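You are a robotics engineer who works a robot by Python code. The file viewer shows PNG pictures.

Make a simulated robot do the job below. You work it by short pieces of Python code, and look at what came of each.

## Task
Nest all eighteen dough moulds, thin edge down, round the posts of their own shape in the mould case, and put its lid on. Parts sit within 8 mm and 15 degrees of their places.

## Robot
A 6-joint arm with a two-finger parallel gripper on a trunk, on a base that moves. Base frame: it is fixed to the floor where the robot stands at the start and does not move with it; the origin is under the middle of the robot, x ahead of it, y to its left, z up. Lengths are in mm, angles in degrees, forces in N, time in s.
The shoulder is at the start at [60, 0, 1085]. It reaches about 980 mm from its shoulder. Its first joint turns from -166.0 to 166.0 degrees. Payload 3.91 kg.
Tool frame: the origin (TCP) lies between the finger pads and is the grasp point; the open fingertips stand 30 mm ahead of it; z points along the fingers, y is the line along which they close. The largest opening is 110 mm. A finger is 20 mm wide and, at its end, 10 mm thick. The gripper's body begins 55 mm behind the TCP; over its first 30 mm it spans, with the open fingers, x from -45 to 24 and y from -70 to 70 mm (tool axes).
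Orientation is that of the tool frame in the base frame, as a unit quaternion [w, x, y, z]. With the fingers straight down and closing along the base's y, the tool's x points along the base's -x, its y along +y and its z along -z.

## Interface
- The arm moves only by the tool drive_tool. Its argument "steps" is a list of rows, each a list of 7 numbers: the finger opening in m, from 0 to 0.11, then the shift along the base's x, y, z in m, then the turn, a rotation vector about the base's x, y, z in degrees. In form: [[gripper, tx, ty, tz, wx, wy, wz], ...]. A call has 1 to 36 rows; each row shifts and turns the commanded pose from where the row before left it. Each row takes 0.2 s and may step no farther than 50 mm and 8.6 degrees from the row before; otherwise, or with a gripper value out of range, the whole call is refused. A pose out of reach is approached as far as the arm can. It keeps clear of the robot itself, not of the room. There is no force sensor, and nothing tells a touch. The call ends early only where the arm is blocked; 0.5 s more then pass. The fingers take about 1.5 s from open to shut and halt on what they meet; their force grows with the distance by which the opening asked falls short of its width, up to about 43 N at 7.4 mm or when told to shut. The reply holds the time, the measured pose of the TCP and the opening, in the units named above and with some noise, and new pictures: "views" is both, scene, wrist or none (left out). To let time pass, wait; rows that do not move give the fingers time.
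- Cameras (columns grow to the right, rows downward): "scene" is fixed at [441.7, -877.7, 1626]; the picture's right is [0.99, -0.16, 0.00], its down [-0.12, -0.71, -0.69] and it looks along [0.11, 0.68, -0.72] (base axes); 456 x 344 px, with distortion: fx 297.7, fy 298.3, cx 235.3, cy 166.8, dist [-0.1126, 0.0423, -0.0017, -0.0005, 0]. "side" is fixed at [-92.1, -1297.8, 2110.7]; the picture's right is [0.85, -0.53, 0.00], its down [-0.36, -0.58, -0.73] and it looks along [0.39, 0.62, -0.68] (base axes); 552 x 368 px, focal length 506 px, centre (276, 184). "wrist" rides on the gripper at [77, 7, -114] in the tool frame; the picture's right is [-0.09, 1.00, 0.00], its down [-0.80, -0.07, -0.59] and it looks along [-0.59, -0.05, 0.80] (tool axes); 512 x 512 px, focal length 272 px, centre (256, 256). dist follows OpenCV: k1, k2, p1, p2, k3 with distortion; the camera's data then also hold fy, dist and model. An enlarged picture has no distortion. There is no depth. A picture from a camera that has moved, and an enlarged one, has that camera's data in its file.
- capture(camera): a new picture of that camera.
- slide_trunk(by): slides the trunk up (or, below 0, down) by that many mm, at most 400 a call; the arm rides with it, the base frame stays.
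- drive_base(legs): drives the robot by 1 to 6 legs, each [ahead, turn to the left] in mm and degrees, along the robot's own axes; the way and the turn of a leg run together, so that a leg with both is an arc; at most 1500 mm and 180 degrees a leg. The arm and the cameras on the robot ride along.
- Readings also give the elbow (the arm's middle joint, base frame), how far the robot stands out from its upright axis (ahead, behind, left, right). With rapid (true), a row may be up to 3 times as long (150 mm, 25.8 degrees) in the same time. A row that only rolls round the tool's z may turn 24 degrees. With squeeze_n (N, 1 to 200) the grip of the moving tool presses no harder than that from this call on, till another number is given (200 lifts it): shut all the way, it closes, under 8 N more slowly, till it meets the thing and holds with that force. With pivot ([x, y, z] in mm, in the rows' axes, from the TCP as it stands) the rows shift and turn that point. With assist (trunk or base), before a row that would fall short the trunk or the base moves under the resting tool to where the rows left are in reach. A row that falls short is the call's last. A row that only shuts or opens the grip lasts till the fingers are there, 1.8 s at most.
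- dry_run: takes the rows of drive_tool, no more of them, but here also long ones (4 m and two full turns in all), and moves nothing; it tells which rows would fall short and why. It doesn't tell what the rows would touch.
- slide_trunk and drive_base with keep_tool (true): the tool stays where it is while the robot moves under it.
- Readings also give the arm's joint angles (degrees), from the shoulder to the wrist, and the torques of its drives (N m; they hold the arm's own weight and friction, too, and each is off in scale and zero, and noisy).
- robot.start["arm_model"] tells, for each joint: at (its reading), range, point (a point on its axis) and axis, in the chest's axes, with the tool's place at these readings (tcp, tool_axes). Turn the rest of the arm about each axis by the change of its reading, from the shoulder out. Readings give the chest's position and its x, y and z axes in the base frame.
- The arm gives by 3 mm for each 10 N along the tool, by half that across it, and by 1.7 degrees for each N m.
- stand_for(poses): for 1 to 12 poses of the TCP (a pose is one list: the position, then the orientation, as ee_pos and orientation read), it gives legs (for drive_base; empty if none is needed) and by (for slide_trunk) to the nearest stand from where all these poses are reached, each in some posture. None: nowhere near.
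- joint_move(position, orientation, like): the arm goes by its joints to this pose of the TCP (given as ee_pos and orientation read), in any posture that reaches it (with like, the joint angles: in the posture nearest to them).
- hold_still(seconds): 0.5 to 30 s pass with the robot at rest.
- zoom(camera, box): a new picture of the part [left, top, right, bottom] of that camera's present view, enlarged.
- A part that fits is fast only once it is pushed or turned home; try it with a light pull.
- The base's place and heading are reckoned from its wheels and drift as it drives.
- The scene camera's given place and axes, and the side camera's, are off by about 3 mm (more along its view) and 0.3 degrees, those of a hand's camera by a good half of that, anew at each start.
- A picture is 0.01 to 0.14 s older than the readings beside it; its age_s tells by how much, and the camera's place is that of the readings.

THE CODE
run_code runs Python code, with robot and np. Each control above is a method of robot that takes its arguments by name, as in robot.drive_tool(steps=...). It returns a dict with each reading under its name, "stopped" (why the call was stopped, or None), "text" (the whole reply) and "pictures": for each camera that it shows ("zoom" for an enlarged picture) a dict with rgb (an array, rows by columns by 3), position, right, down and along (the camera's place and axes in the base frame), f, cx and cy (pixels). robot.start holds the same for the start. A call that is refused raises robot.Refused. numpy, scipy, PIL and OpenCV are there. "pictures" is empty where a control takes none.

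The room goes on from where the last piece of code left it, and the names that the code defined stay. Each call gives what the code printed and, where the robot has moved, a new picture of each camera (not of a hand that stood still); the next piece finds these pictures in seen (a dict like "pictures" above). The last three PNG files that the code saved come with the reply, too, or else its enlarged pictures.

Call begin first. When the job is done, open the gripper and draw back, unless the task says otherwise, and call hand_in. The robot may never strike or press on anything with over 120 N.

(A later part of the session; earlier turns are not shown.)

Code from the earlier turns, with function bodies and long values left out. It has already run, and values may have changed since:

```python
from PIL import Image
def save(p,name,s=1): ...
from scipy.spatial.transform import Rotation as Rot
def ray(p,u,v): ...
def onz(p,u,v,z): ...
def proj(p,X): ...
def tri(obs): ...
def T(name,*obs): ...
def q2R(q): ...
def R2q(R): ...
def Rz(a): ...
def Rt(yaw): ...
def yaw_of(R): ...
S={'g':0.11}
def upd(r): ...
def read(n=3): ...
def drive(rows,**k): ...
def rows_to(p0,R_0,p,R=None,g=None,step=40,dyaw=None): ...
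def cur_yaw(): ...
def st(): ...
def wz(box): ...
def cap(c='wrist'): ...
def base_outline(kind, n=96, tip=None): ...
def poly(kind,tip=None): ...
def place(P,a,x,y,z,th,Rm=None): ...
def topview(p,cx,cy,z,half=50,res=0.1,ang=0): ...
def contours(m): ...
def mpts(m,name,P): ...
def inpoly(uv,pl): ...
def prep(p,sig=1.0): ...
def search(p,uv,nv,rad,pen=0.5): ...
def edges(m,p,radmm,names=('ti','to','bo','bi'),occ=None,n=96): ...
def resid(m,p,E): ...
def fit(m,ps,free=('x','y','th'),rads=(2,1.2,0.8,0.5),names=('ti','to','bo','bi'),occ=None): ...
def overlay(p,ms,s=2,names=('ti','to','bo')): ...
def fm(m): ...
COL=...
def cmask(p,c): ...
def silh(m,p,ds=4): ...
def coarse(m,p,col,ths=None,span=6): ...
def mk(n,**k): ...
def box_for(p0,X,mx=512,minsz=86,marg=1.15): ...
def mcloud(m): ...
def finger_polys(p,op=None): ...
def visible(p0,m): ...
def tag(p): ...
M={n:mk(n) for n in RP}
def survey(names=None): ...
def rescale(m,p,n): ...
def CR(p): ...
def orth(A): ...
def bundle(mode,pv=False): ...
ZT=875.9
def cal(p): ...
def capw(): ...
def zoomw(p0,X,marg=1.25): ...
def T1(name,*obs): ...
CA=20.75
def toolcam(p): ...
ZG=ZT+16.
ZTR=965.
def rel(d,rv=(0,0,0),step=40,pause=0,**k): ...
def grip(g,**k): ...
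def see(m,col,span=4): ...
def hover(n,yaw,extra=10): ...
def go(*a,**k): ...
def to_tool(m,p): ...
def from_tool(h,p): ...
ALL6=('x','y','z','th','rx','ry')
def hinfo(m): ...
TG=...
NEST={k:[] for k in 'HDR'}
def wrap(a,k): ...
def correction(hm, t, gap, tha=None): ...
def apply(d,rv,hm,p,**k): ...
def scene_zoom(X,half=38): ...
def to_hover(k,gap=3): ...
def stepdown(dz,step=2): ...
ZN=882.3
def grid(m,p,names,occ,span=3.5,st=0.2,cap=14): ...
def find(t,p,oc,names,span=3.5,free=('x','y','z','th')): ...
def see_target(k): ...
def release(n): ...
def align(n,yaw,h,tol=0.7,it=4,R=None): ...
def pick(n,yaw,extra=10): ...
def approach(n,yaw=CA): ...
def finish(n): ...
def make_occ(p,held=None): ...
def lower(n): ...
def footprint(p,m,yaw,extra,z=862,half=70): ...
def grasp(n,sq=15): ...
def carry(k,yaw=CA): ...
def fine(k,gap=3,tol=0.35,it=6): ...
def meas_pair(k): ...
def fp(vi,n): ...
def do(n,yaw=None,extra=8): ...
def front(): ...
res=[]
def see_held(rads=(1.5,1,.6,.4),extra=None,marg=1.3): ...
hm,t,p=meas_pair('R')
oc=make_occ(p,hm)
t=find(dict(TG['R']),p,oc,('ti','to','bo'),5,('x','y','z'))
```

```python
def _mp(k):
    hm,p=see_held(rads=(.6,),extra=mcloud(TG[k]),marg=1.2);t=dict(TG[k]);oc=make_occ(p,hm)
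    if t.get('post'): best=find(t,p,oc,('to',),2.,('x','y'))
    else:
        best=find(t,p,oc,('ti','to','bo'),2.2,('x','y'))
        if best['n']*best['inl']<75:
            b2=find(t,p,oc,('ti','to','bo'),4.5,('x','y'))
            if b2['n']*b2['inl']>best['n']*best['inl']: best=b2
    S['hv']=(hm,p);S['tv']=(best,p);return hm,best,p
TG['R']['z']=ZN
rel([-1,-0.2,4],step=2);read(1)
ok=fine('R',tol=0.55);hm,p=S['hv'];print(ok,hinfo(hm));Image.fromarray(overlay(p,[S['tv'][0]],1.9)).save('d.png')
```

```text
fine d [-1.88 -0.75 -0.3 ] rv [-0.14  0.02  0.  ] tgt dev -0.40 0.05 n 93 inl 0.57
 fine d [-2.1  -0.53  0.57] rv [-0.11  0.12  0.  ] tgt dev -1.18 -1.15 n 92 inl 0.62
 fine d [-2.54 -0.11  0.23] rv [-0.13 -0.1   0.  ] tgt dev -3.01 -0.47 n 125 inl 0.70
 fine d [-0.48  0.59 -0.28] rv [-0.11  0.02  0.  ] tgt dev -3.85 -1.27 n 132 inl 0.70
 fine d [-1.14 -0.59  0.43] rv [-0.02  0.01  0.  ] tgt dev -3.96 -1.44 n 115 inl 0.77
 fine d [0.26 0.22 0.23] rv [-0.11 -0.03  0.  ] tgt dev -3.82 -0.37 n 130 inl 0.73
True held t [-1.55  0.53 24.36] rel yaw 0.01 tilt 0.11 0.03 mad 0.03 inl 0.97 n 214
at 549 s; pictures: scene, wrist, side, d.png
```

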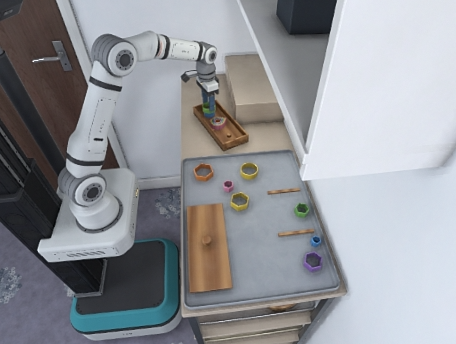

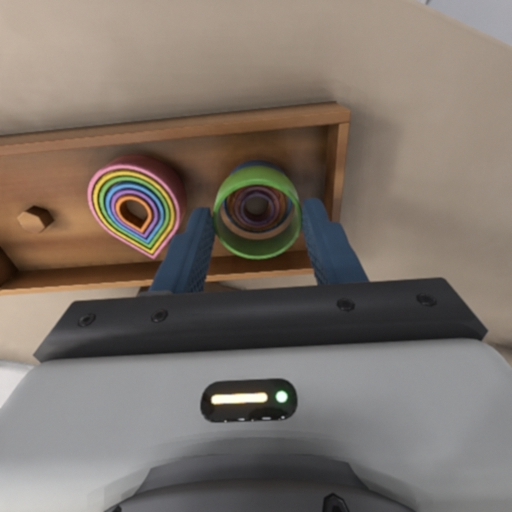

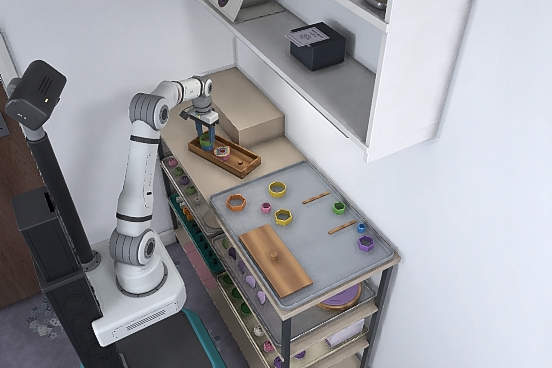

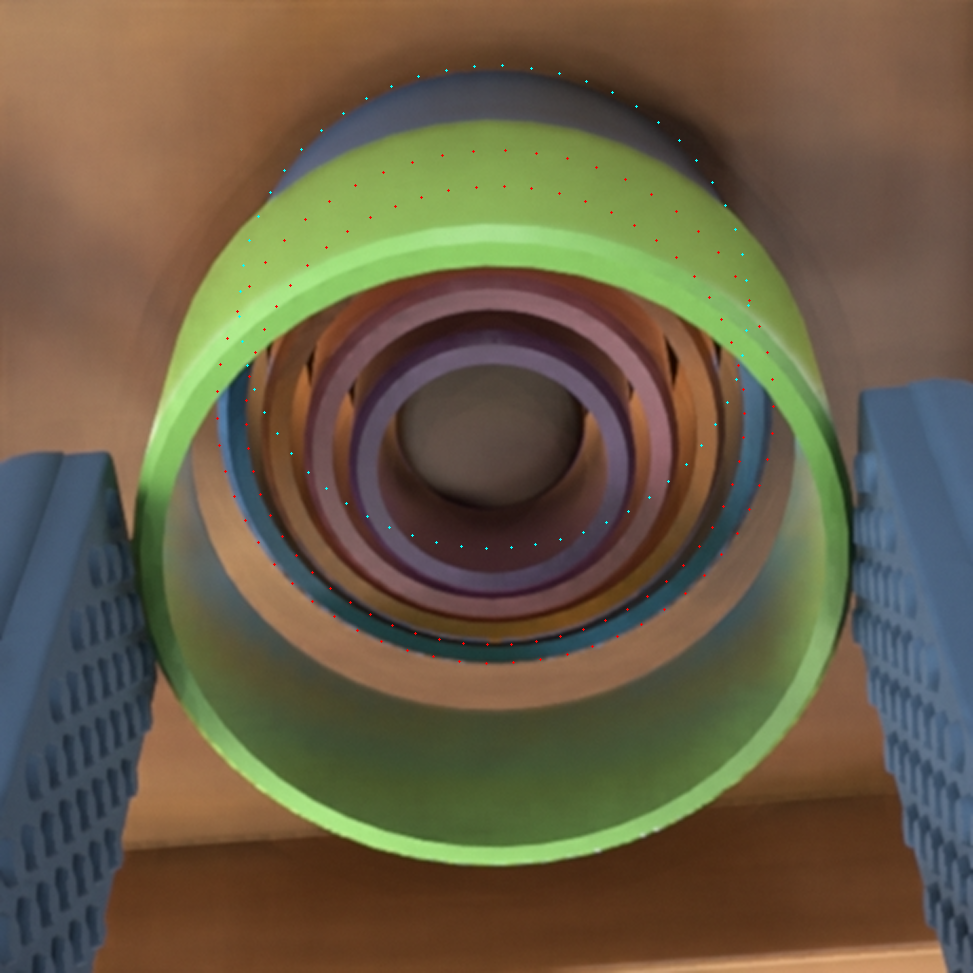

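```python
print(fm(hm));st()
oc=make_occ(p,hm);t=fit(S['tv'][0],[p],free=('x','y','z','rx','ry'),names=('ti','to','bo'),rads=(1,.6,.4),occ=oc);print(fm(t))
save(scene_zoom([505,167,895]),'e.png',2)
z=robot.zoom(camera='side',box=[170,115,262,176])['pictures']['zoom'];save(z,'f.png',2)
m,pp=see_target('D');print(fm(m))
```

```text
k=R a=26.47 x=500.26 y=166.63 z=907.07 th=20.44 rx=0.11 ry=0.03 mad=0.03 inl=0.97 n=214
p [499.5 164.8 931.6] yaw 20.39 tilt [-0.25  0.07] open 52.6 j [-43.2  29.8   0.   85.9   0.2  64.4  21.4] elbow [237.4, -66.8, 1261.9] chest z 936.4
k=R a=22.86 x=501.25 y=167.09 z=881.21 th=22.78 mad=0.04 inl=0.83 n=132 rx=-0.31 ry=2.16
k=D a=30.08 x=525.53 y=88.81 z=881.72 th=19.77 mad=0.05 inl=0.99 n=146
at 549 s; pictures: e.png, f.png
```

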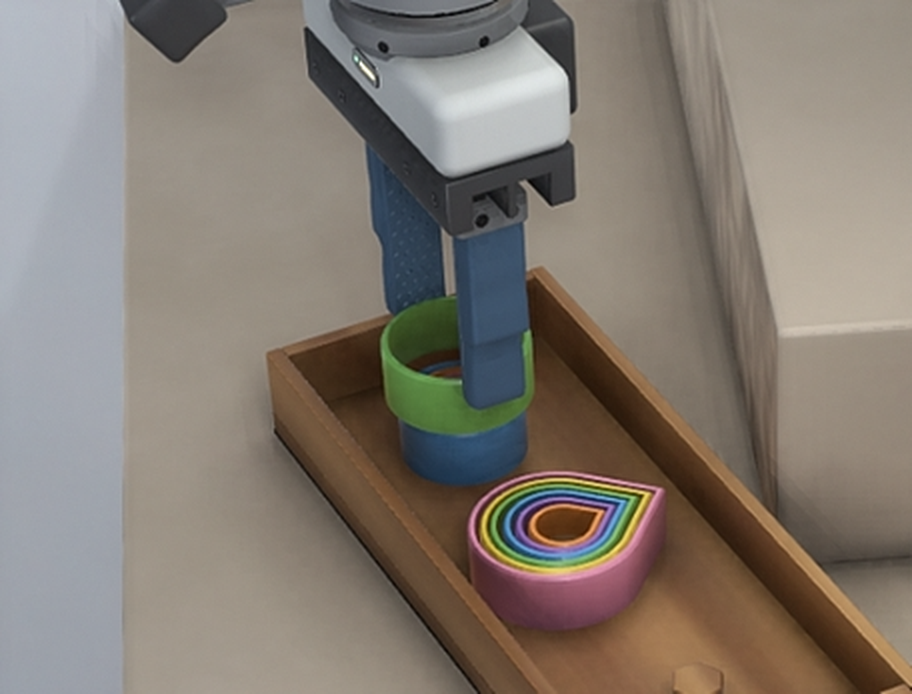

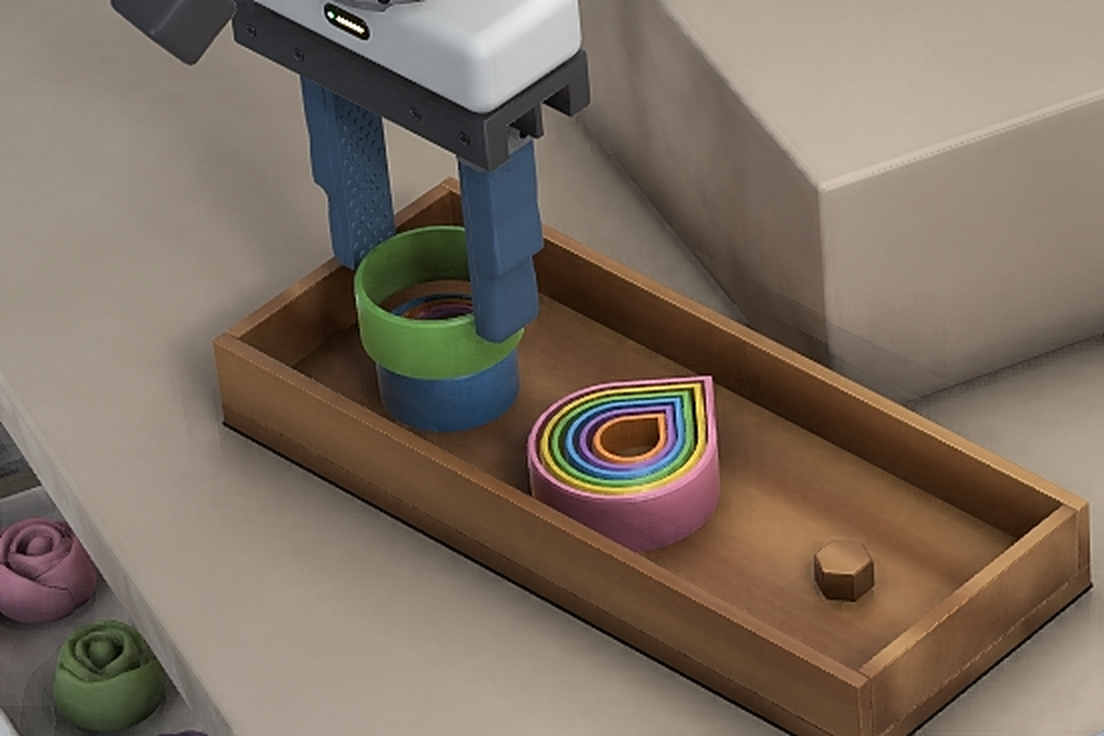

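```python
TG['R'].update(x=S['tv'][0]['x'],y=S['tv'][0]['y'])
for dz in (2,4,6):
    rel([0,0,-dz],step=2);read(2);hm,t,p=meas_pair('R');print('top z %.1f'%hm['z'],'xy',np.array([hm['x'],hm['y']]),'tgt',np.array([S['tv'][0]['x'],S['tv'][0]['y']]),t['n'],round(t['inl'],2),S['tq'][[0,1,3]],hinfo(hm))
Image.fromarray(overlay(p,[S['tv'][0]],1.9)).save('d.png')
```

```text
top z 905.1 xy [500.88 166.93] tgt [500.72 167.02] 123 0.77 [  1.88 -20.19  -8.28] held t [-1.56  0.54 24.37] rel yaw 0.01 tilt 0.15 0.04 mad 0.03 inl 0.97 n 213
top z 901.1 xy [499.99 167.38] tgt [500.42 167.17] 126 0.75 [  2.04 -20.42  -8.25] held t [-1.51  0.54 24.33] rel yaw 0.01 tilt 0.12 0.13 mad 0.04 inl 0.96 n 214
top z 895.7 xy [500.37 166.75] tgt [501.8  167.36] 132 0.84 [  1.94 -19.96  -8.12] held t [-1.53  0.55 24.32] rel yaw 0.01 tilt -0.02 0.18 mad 0.02 inl 0.92 n 199
at 554 s; pictures: scene, wrist, side, d.png
```

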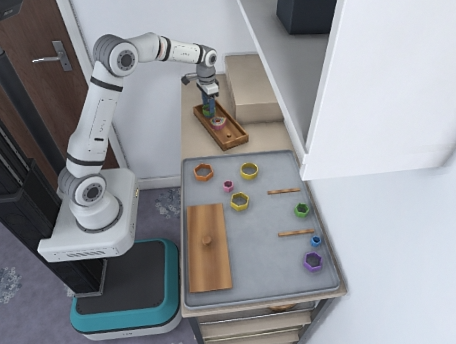

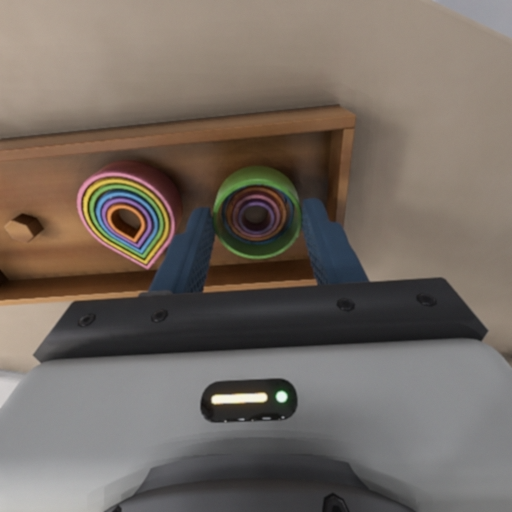

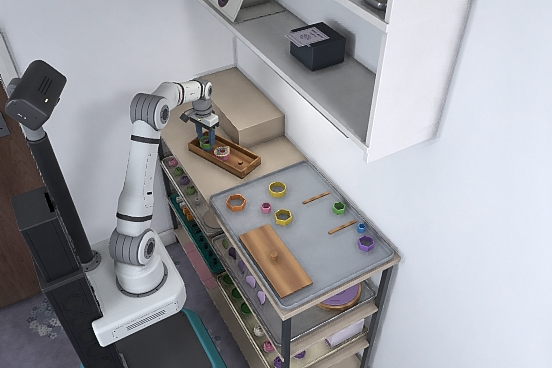

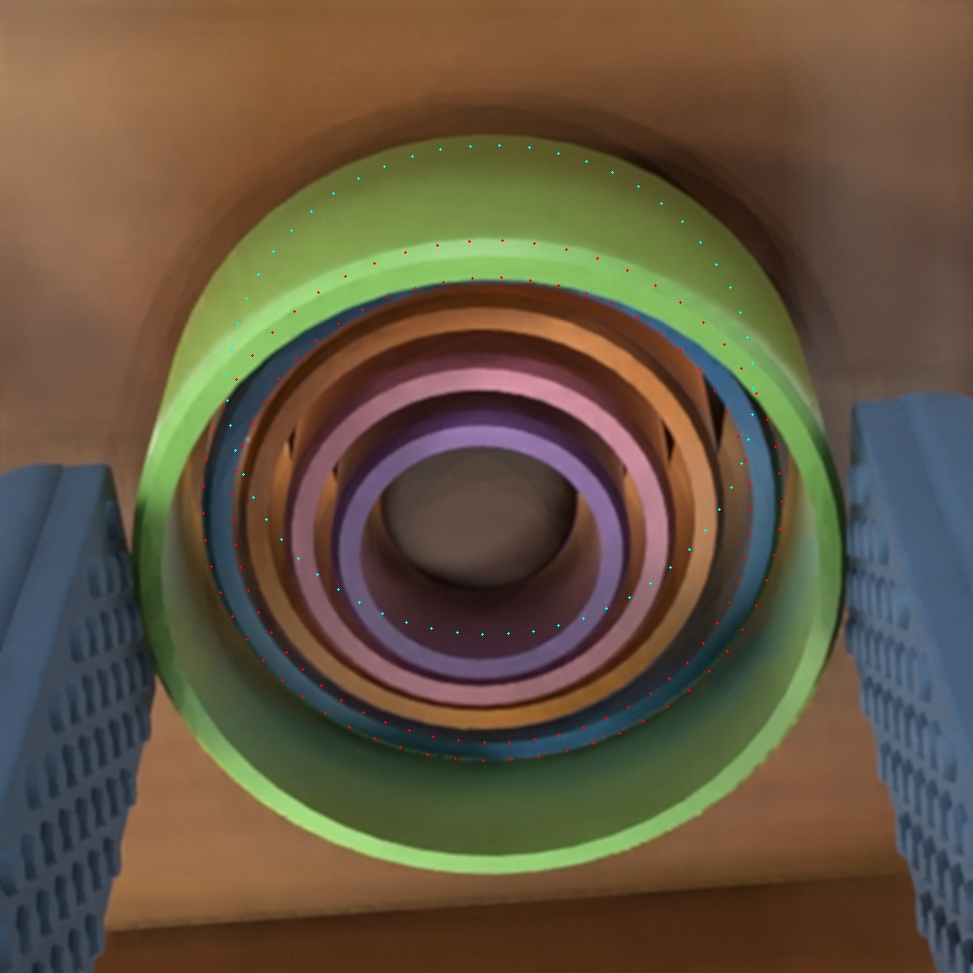

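```python
rel([1,0.3,-8],step=2);read(1);rel([3,0.3,-3],step=1);read(2);hm,p=see_held();S['hv']=(hm,p);print(fm(hm),S['tq'][[0,1,3]],hinfo(hm))
def touchdown():
    b=S['tq'].copy()
    for i in range(6):
        rel([0,0,-1.2]);read(2);p=capw();hm=from_tool(S['held'],p);S['hv']=(hm,p);dq=S['tq']-b;print('  z %.1f'%hm['z'],dq[[0,1,3]])
        if dq[3]>0.45 and dq[1]>0.3: break
    return abs(hm['z']-ZN)<1.8
if touchdown():
    m,p=release('R5');Image.fromarray(overlay(p,[m])).save('b.png')
```

```text
k=R a=26.47 x=503.64 y=167.21 z=884.58 th=20.33 rx=0.05 ry=0.00 mad=0.02 inl=0.92 n=198 [  2.12 -20.46  -8.17] held t [-1.58  0.53 24.48] rel yaw 0.01 tilt 0.05 0.00 mad 0.02 inl 0.92 n 198
  z 882.9 [-0.15  0.07 -0.02]
  z 882.1 [0.07 0.09 0.21]
  z 882.1 [-0.11  1.46  0.69]
 placed R5 k=R a=26.47 x=504.07 y=166.95 z=881.83 th=20.31 mad=0.02 inl=0.94 n=179
at 566 s; pictures: scene, wrist, side, b.png
```

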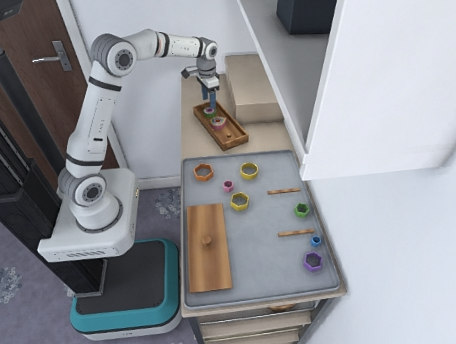

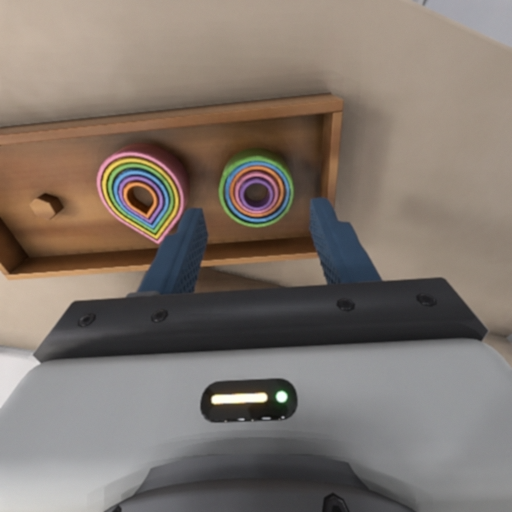

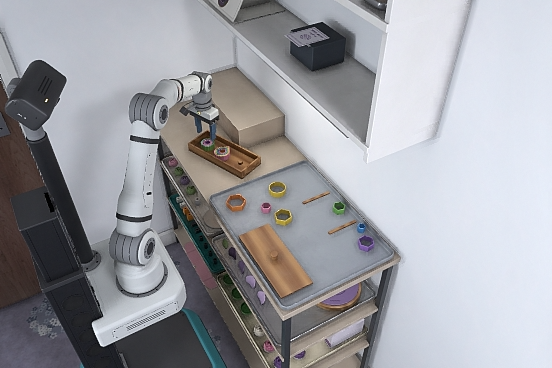

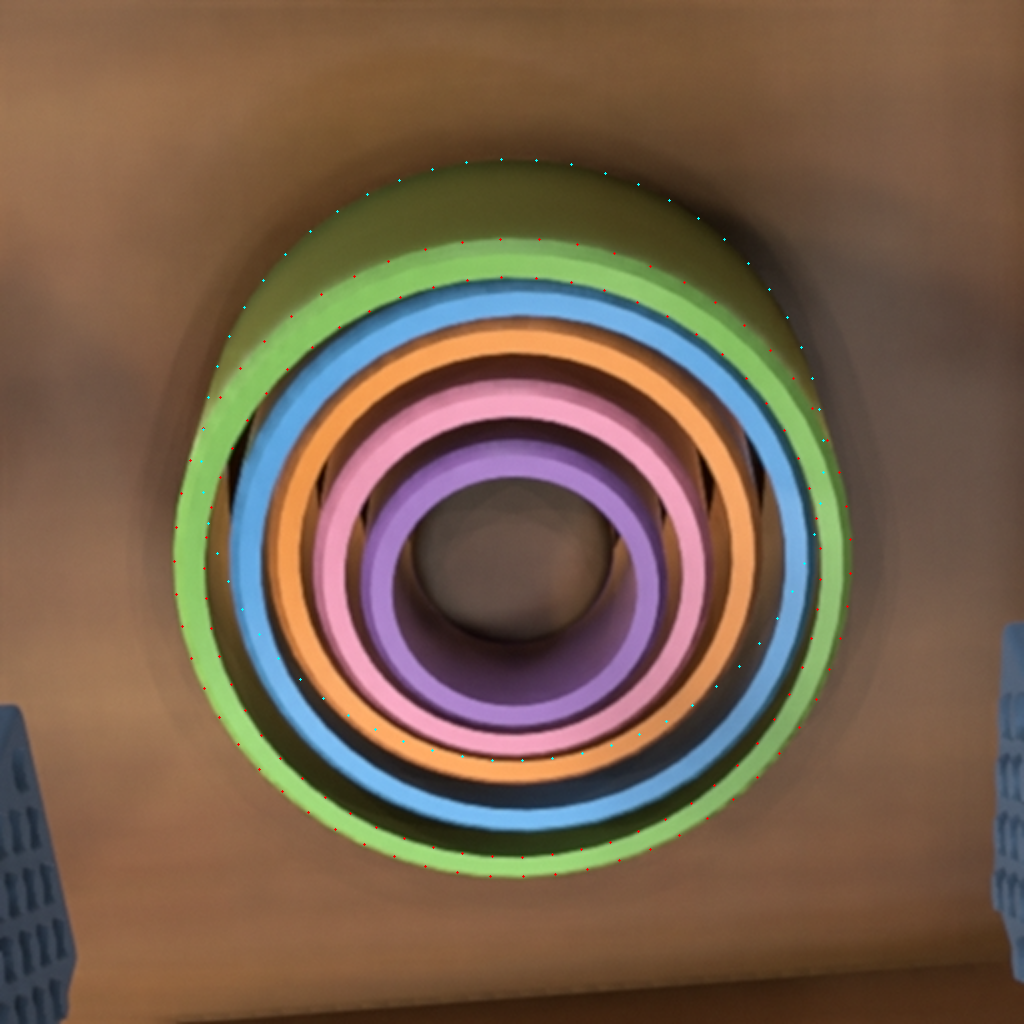

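```python
S['gh']=15;S['sq']=25
def grasp(n):
    mm,p=S['seen'];rel([0,0,mm['z']+S['gh']-p['tp'][2]],step=9);read(1)
    mm,p=see(mm,COL[n],2);S['held']=to_tool(mm,p);print('  before shut',S['held']['t'])
    grip(0,squeeze_n=S['sq']);read(1);print('  opening',S['r']['opening'],'of',round(2*mm['a'],1))
    rel([0,0,12],step=6);rel([0,0,ZTR-ZG-12],step=20);read(1)
    m,p=see_held();print('  '+hinfo(m));return m,p
def carry(k,yaw=CA):
    t=TG[k];a=S['held']['a'];off=np.array([np.cos(np.radians(yaw)),np.sin(np.radians(yaw))])*(22 if k=='D' else 27)
    if S['p'][1]<-100: go([560,-120,ZTR],yaw,step=22)
    go([t['x']+off[0],t['y']+off[1],ZTR],yaw,step=22);go([t['x']+off[0],t['y']+off[1],940],yaw,step=15)
    hm,ph=see_held();t,p=see_target(k);print(' target',fm(t));print(' '+hinfo(hm));S['tv']=(t,p);S['hv']=(hm,ph)
    assert hm['inl']>0.82
    return t,p
def release(n):
    k=n[0];hm,p=S['hv'];grip((2*hm['a']+(6 if hm['a']>29 else 8))/1000);read(1);S['held']=None
    rel([0,0,22],step=8);rel([0,0,20]);read(1)
    TG[k]={'k':k,'a':hm['a'],'x':hm['x'],'y':hm['y'],'z':ZN,'th':hm['th']}
    m,p=see_target(k);print(' placed',n,fm(m));TG[k]={**m,'z':ZN};NEST[k].append((n,m));S['last']=(m,p);return m,p
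print(do('R6',CA))
```

```text
R6 k=R a=30.08 x=605.62 y=-186.72 z=875.86 th=0.00 mad=0.02 inl=0.98 n=184
 off [ -1.09   0.49 -40.64] yaw 20.83485877787504 tilt [-0.1   0.02]
  aligned 1 [-0.21 -0.2   0.37] [ 0.11 -0.16 -0.05]
  before shut [-0.46  0.19 15.57]
  opening 59.7 of 60.2
  held t [-0.24  0.53 15.31] rel yaw -20.90 tilt 0.06 -0.13 mad 0.04 inl 0.97 n 215
 target k=R a=26.47 x=504.51 y=166.92 z=882.06 th=20.31 mad=0.02 inl=0.87 n=149
 held t [-0.25  0.53 15.17] rel yaw -20.90 tilt -0.50 -0.03 mad 0.04 inl 0.97 n 215
 to hover [-23.12 -11.25 -17.37] [0.5  0.03 0.  ]
 by readings [ 1.22 -0.68  0.25] [0.02 0.14 0.  ]
 fine d [0.19 0.15 0.29] rv [0.02 0.15 0.  ] tgt dev -1.03 0.84 n 130 inl 0.97
fine ok True
   err [-0.27 -0.01] 136 0.9  z 899.7 xy 504.5 167.4 dq [-0.01 -0.21  0.25] slip [ 0.03  0.01 -0.03] tilt -0.0 -0.2
   err [-0.93 -0.13] 129 0.91  z 890.9 xy 506.1 167.5 dq [-0.07 -0.43  0.54] slip [ 0.02  0.   -0.02] tilt -0.0 -0.0
   err [0.31 0.65] 153 0.93  z 883.8 xy 503.7 166.3 dq [ 0.   -0.21  0.05] slip [-0.06 -0.02  0.14] tilt 0.0 -0.2
  z 882.9 xy 505.4 167.6 dq [ 0.09 -0.16  0.38] slip [-0.06 -0.02  0.14] tilt -0.0 -0.2
  z 882.2 xy 503.9 167.7 dq [-0.04  0.82  1.09] slip [-0.06 -0.02  0.14] tilt 0.1 -0.1
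 placed R6 k=R a=30.08 x=504.46 y=167.48 z=881.60 th=-0.01 mad=0.03 inl=0.95 n=179
True
at 603 s; pictures: scene, wrist, side, a.png, b.png
```

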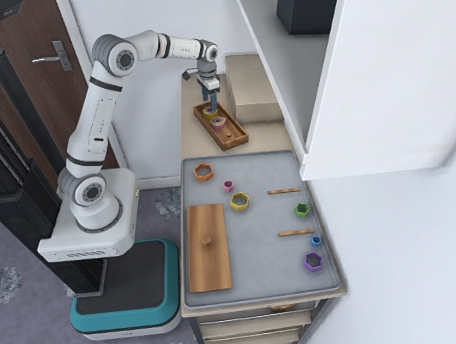

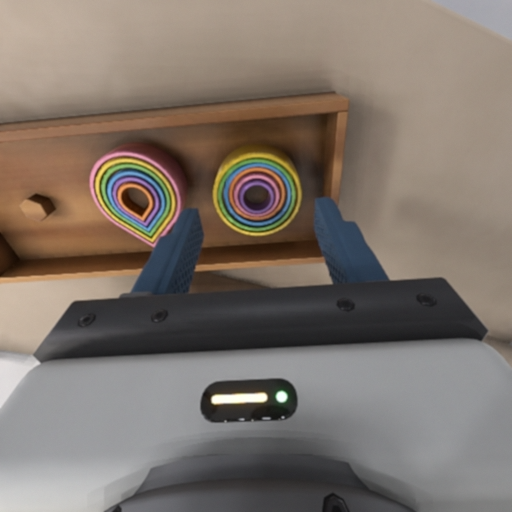

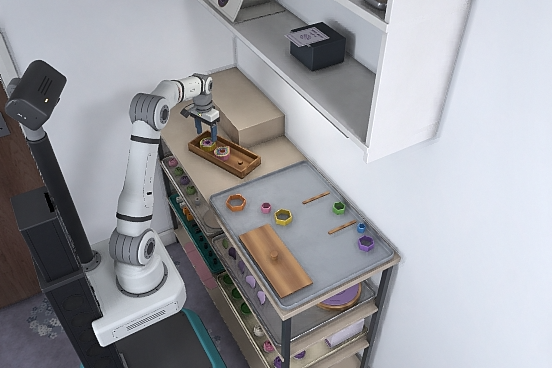

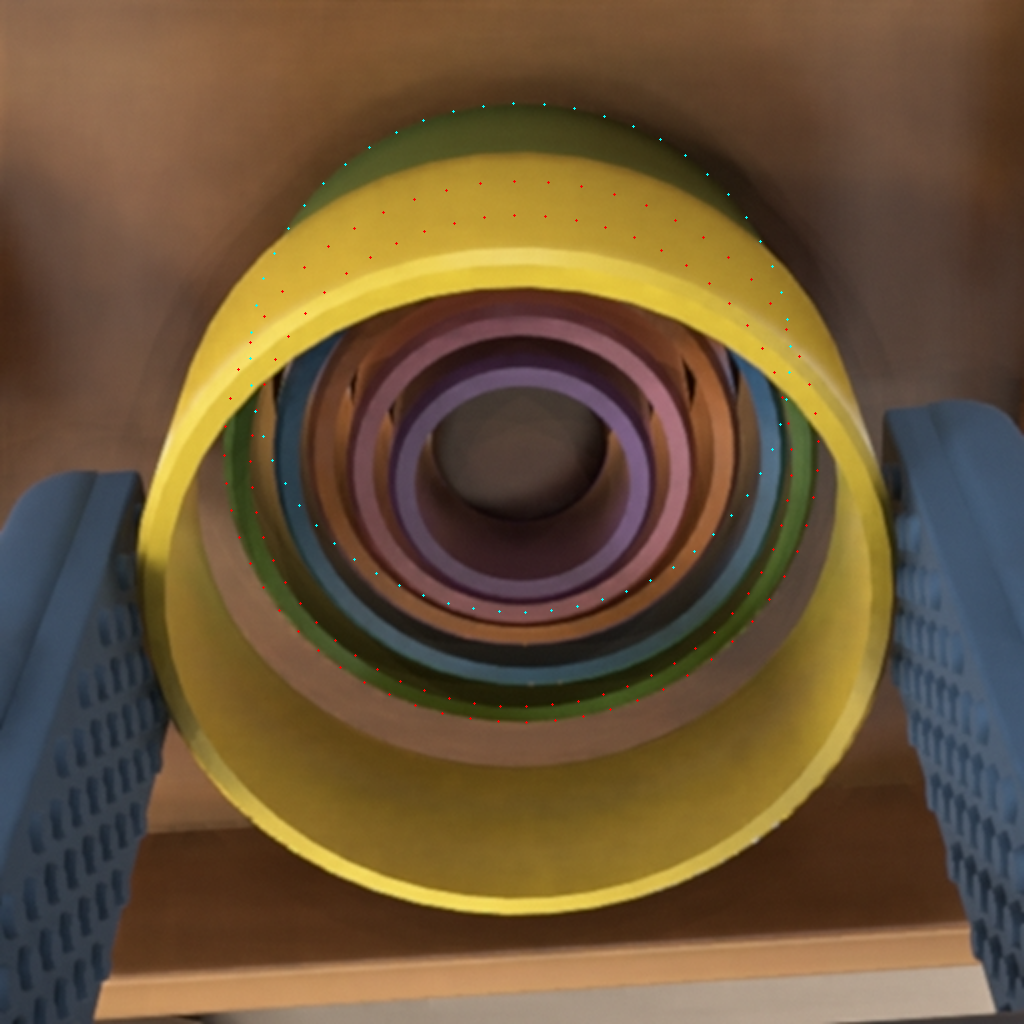

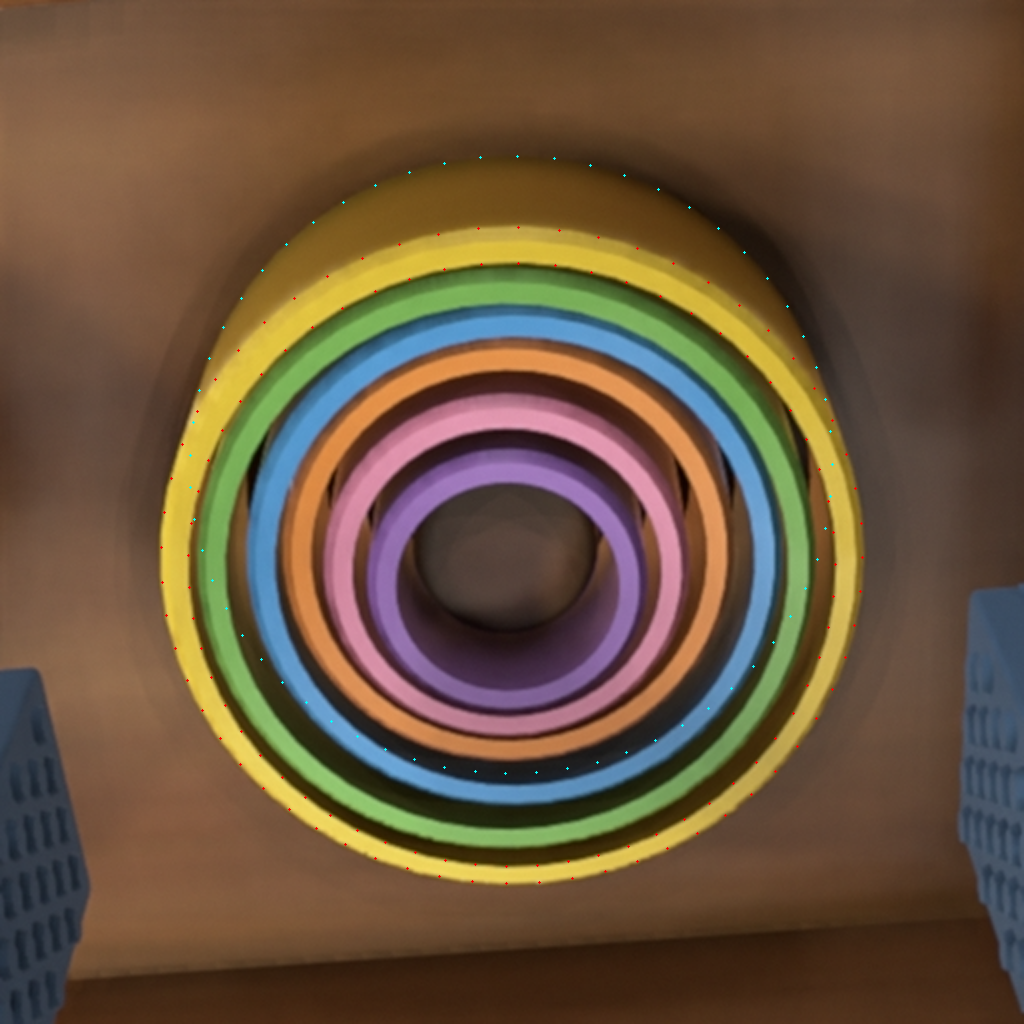

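```python
def Rlean(yaw,L): return Rt(yaw)@Rot.from_euler('y',-L,degrees=True).as_matrix()
def tcp_for(m,R): return np.array([m['x'],m['y'],m['z']-6.5])-R@np.array([-0.5,0.5,24.5])
go([S['p'][0],S['p'][1],ZTR]);go([530,-120,ZTR],g=0.033);go([640,-490,ZTR],M['H1']['th']);print('upright',front())
RL=Rlean(M['H1']['th'],30);P=tcp_for(M['H1'],RL);print(P)
go([P[0]-60,P[1],P[2]+35],R=RL);print('lean',front(),'-> front at x',P[0]+front());st()
save(scene_zoom([720,-490,920],60),'e.png',2)
```

```text
upright 50.56697046306431
[ 732.73 -496.26  890.37]
lean 31.505391012016958 -> front at x 764.2350593797125
p [ 673.6 -495.1  925. ] yaw 25.13 tilt [26.1  11.68] open 33.3 j [ 30.2  34.4   0.   83.7  33.3  48.8 -75.8] elbow [285.3, -358.9, 1244.6] chest z 936.4
at 612 s; pictures: scene, wrist, side, e.png
```

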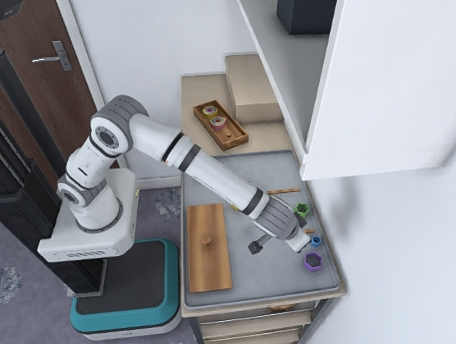

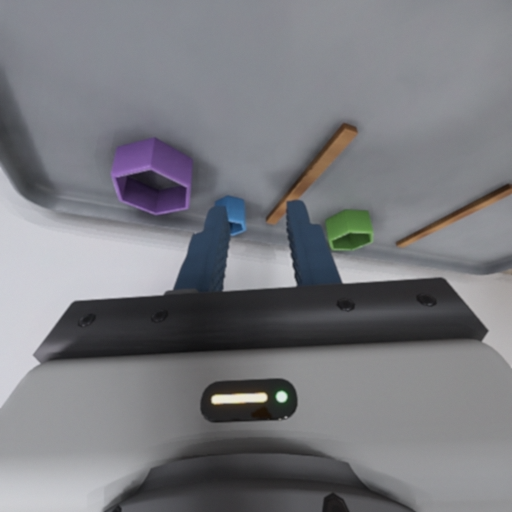

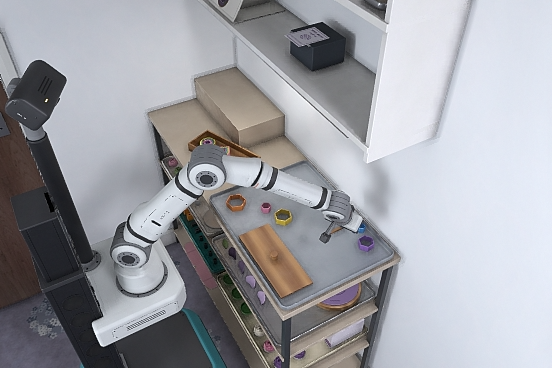

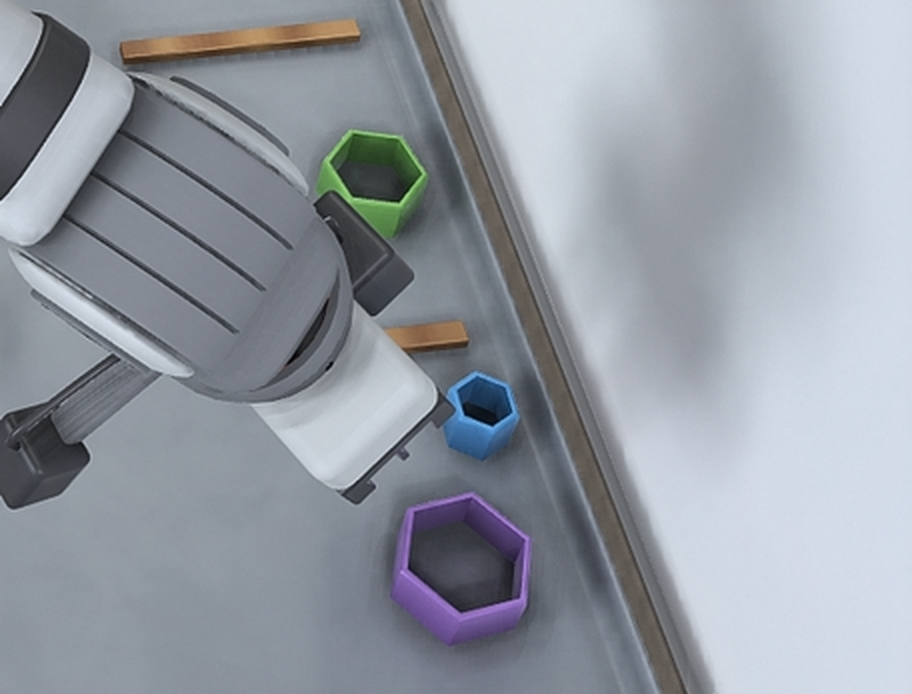

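```python
def lean_align(n,RL,h=25):
    mm=M[n]
    for i in range(4):
        mm,p=see(mm,COL[n],3);d=tcp_for(mm,RL)+[0,0,h]-p['tp'];rv=Rot.from_matrix(RL@p['tR'].T).as_rotvec(degrees=True);print(fm(mm),d,rv)
        S['seen']=(mm,p)
        if np.linalg.norm(d[:2])<0.8 and np.abs(rv).max()<0.6: break
        assert np.linalg.norm(d)<6
        rel(d,rv);read(1)
    return mm,p,d
go(P+[0,0,30],R=RL,step=15)
mm,p,d=lean_align('H1',RL,28);Image.fromarray(overlay(p,[mm])).save('a.png');print(S['p'][0]+front())
```

```text
k=H a=12.03 x=744.18 y=-489.48 z=876.44 th=24.92 mad=0.03 inl=0.84 n=191 [-0.53 -0.24 -0.82] [-0.1   0.1   0.33]
764.1977352939986
at 614 s; pictures: scene, wrist, side, a.png
```

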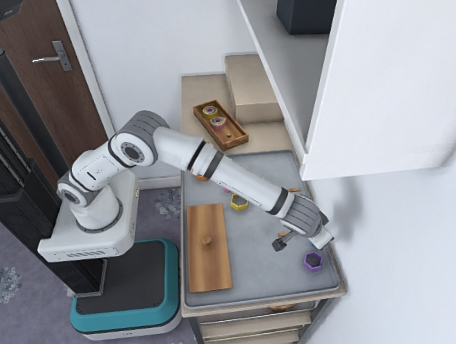

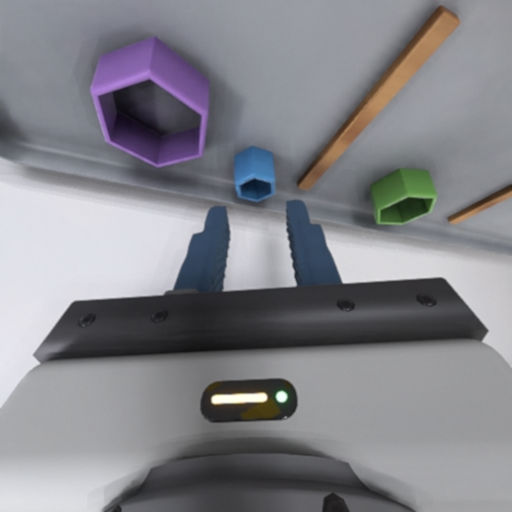

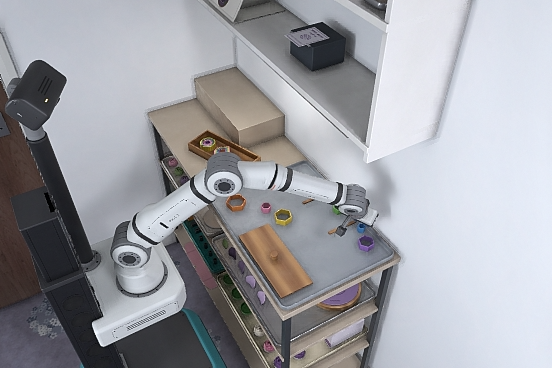

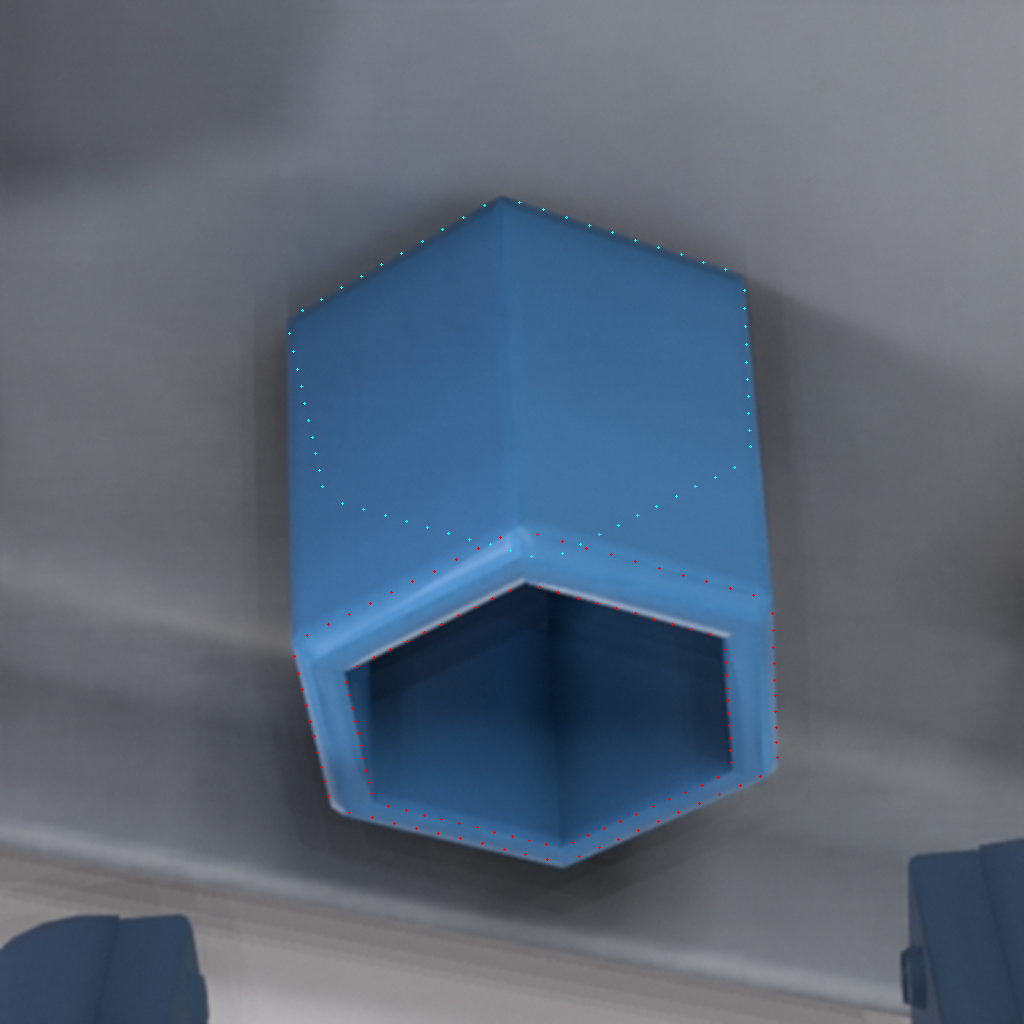

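```python
def lean_move(n,RL,d,dest):
    rel([d[0],d[1],d[2]-28],step=6);read(1);mm,p=see(S['seen'][0],COL[n],2);print('at grip',tcp_for(mm,RL)-p['tp']);S['held']=to_tool(mm,p)
    grip(0,squeeze_n=25);read(1);print('opening',S['r']['opening'])
    rel([0,0,35],step=7);read(1);hm,p=see_held();print(hinfo(hm));Image.fromarray(overlay(p,[hm])).save('a.png')
    assert abs(S['r']['opening']-2*hm['a'])<2
    rel([dest[0]-hm['x'],dest[1]-hm['y'],0],step=18);read(1);hm,p=see_held()
    apply(np.array([0,0,ZT+6-hm['z']]),np.array([-hm['rx'],-hm['ry'],0]),hm,p,step=8);hm,p=see_held();print(fm(hm))
    rel([0,0,ZT+2.5-hm['z']],step=2);read(2);b=S['tq'].copy()
    for i in range(6):
        rel([0,0,-1.2]);read(2);p=capw();hm=from_tool(S['held'],p);dq=S['tq']-b;print('  z %.1f'%hm['z'],dq[[0,1,3]])
        if dq[3]>0.45 and dq[1]>0.3 or dq[1]>1.2: break
    grip((2*hm['a']+9)/1000);read(1);S['held']=None;rel([0,0,30],step=7);rel([0,0,ZTR-S['p'][2]],step=20);read(1)
    M[n]={**M[n],'x':hm['x'],'y':hm['y'],'th':hm['th']};go(S['p'],R=Rt(M[n]['th']));print(fm(M[n]))
lean_move('H1',RL,d,(600,-500))
```

```text
at grip [-0.28  0.48  0.64]
opening 23.3
held t [-3.75  0.54 18.47] rel yaw 0.17 tilt -0.01 -0.13 mad 0.03 inl 0.91 n 159
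k=H a=12.03 x=598.92 y=-499.99 z=883.19 th=24.50 rx=-0.04 ry=0.13 mad=0.02 inl=0.88 n=159
  z 877.1 [-0.02 -0.13  0.22]
  z 876.9 [0.01 1.09 1.11]
k=H a=12.03 x=599.14 y=-499.46 z=875.90 th=24.49
at 634 s; pictures: scene, wrist, side, a.png
```

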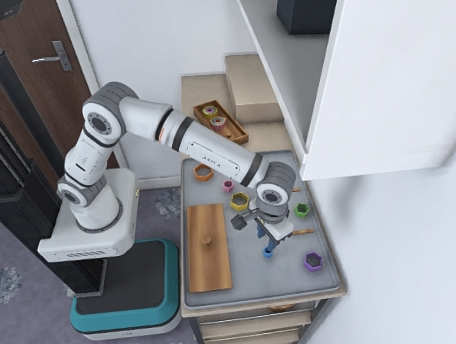

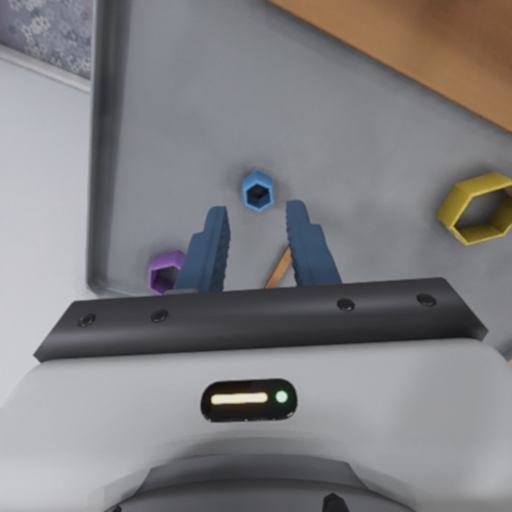

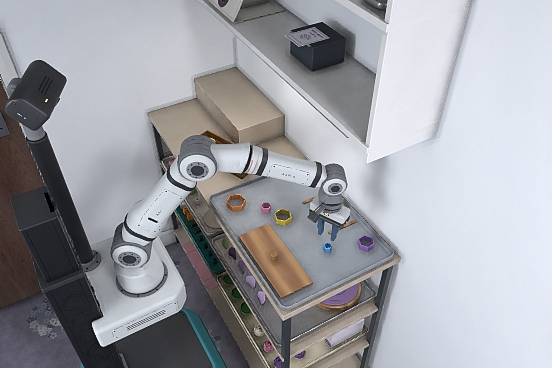

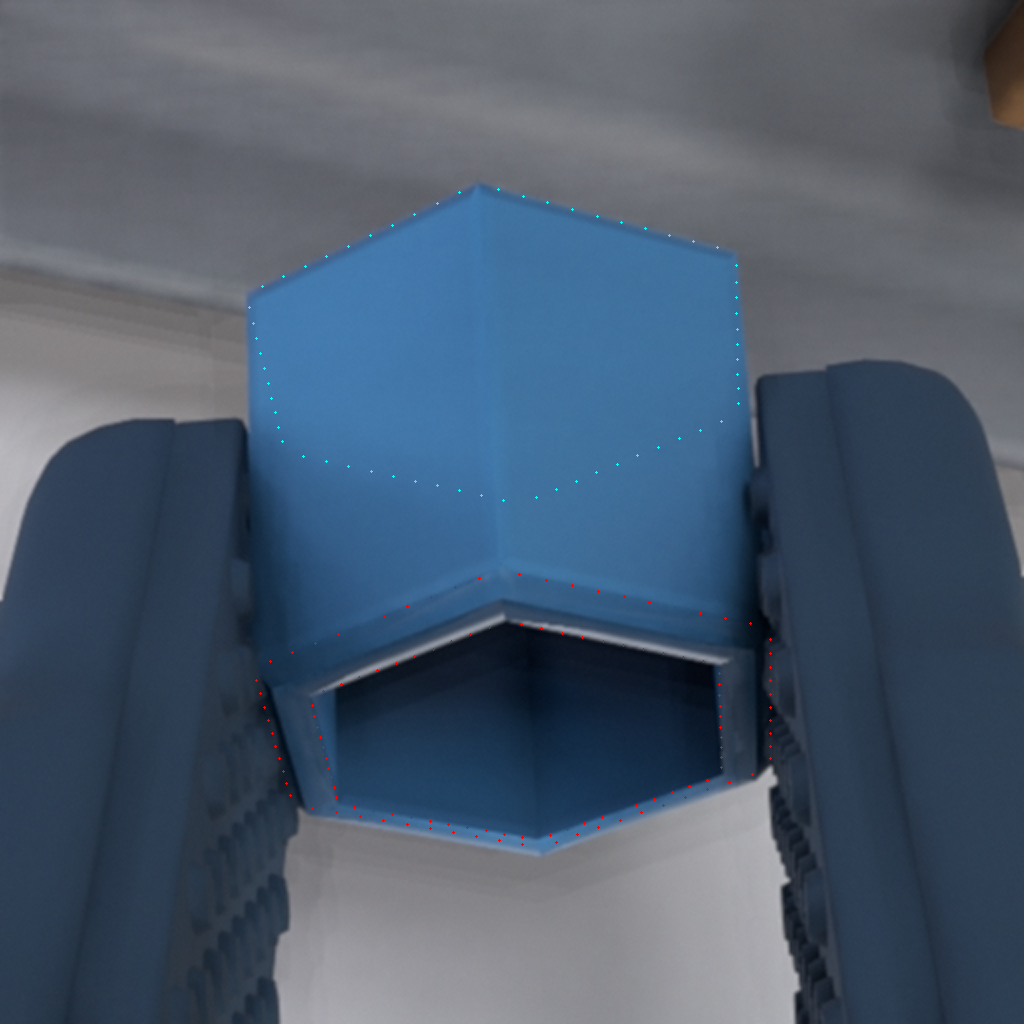

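```python
pick('H1',M['H1']['th'],8)
ok=approach('H1')
```

```text
H1 k=H a=12.03 x=599.30 y=-498.88 z=875.90 th=24.54 mad=0.04 inl=0.90 n=192
 off [ -1.83   0.85 -40.91] yaw 24.20329552245349 tilt [ 0.21 -0.11]
  aligned 3 [ 0.29 -0.39  0.03] [ 0.16  0.18 -0.15]
  before shut [-0.75  0.08 14.77]
  opening 23.2 of 24.1
  held t [-0.81  0.42 15.11] rel yaw 0.23 tilt 0.09 -0.49 mad 0.03 inl 0.98 n 188
 target k=H a=8.42 w=0.60 c=0.60 h=10.00 bo=0.00 x=563.90 y=12.19 z=871.50 th=21.14 post=True mad=0.07 inl=0.74 n=95
 held t [-0.88  0.42 15.07] rel yaw 0.30 tilt -0.06 0.50 mad 0.05 inl 0.97 n 188
 to hover [-25.88 -10.99 -28.96] [ 0.06 -0.5   0.35]
  !! held moved [ 0.65  0.08 -1.18] 0.9308510638297872 188
 by readings [ 1.31 -0.74 -1.53] [-0.09  0.26  0.17]
 fine d [ 1.28 -0.37 -1.52] rv [-0.11  0.24  0.21] tgt dev -0.03 0.37 n 23 inl 1.00
 fine d [ 0.26  0.76 -1.24] rv [-0.13  0.23  0.01] tgt dev 0.26 -0.59 n 22 inl 1.00
 fine d [-0.18 -0.33 -0.63] rv [-0.15  0.23  0.04] tgt dev 0.05 -0.34 n 20 inl 1.00
fine ok True
at 659 s; pictures: scene, wrist, side, a.png
```

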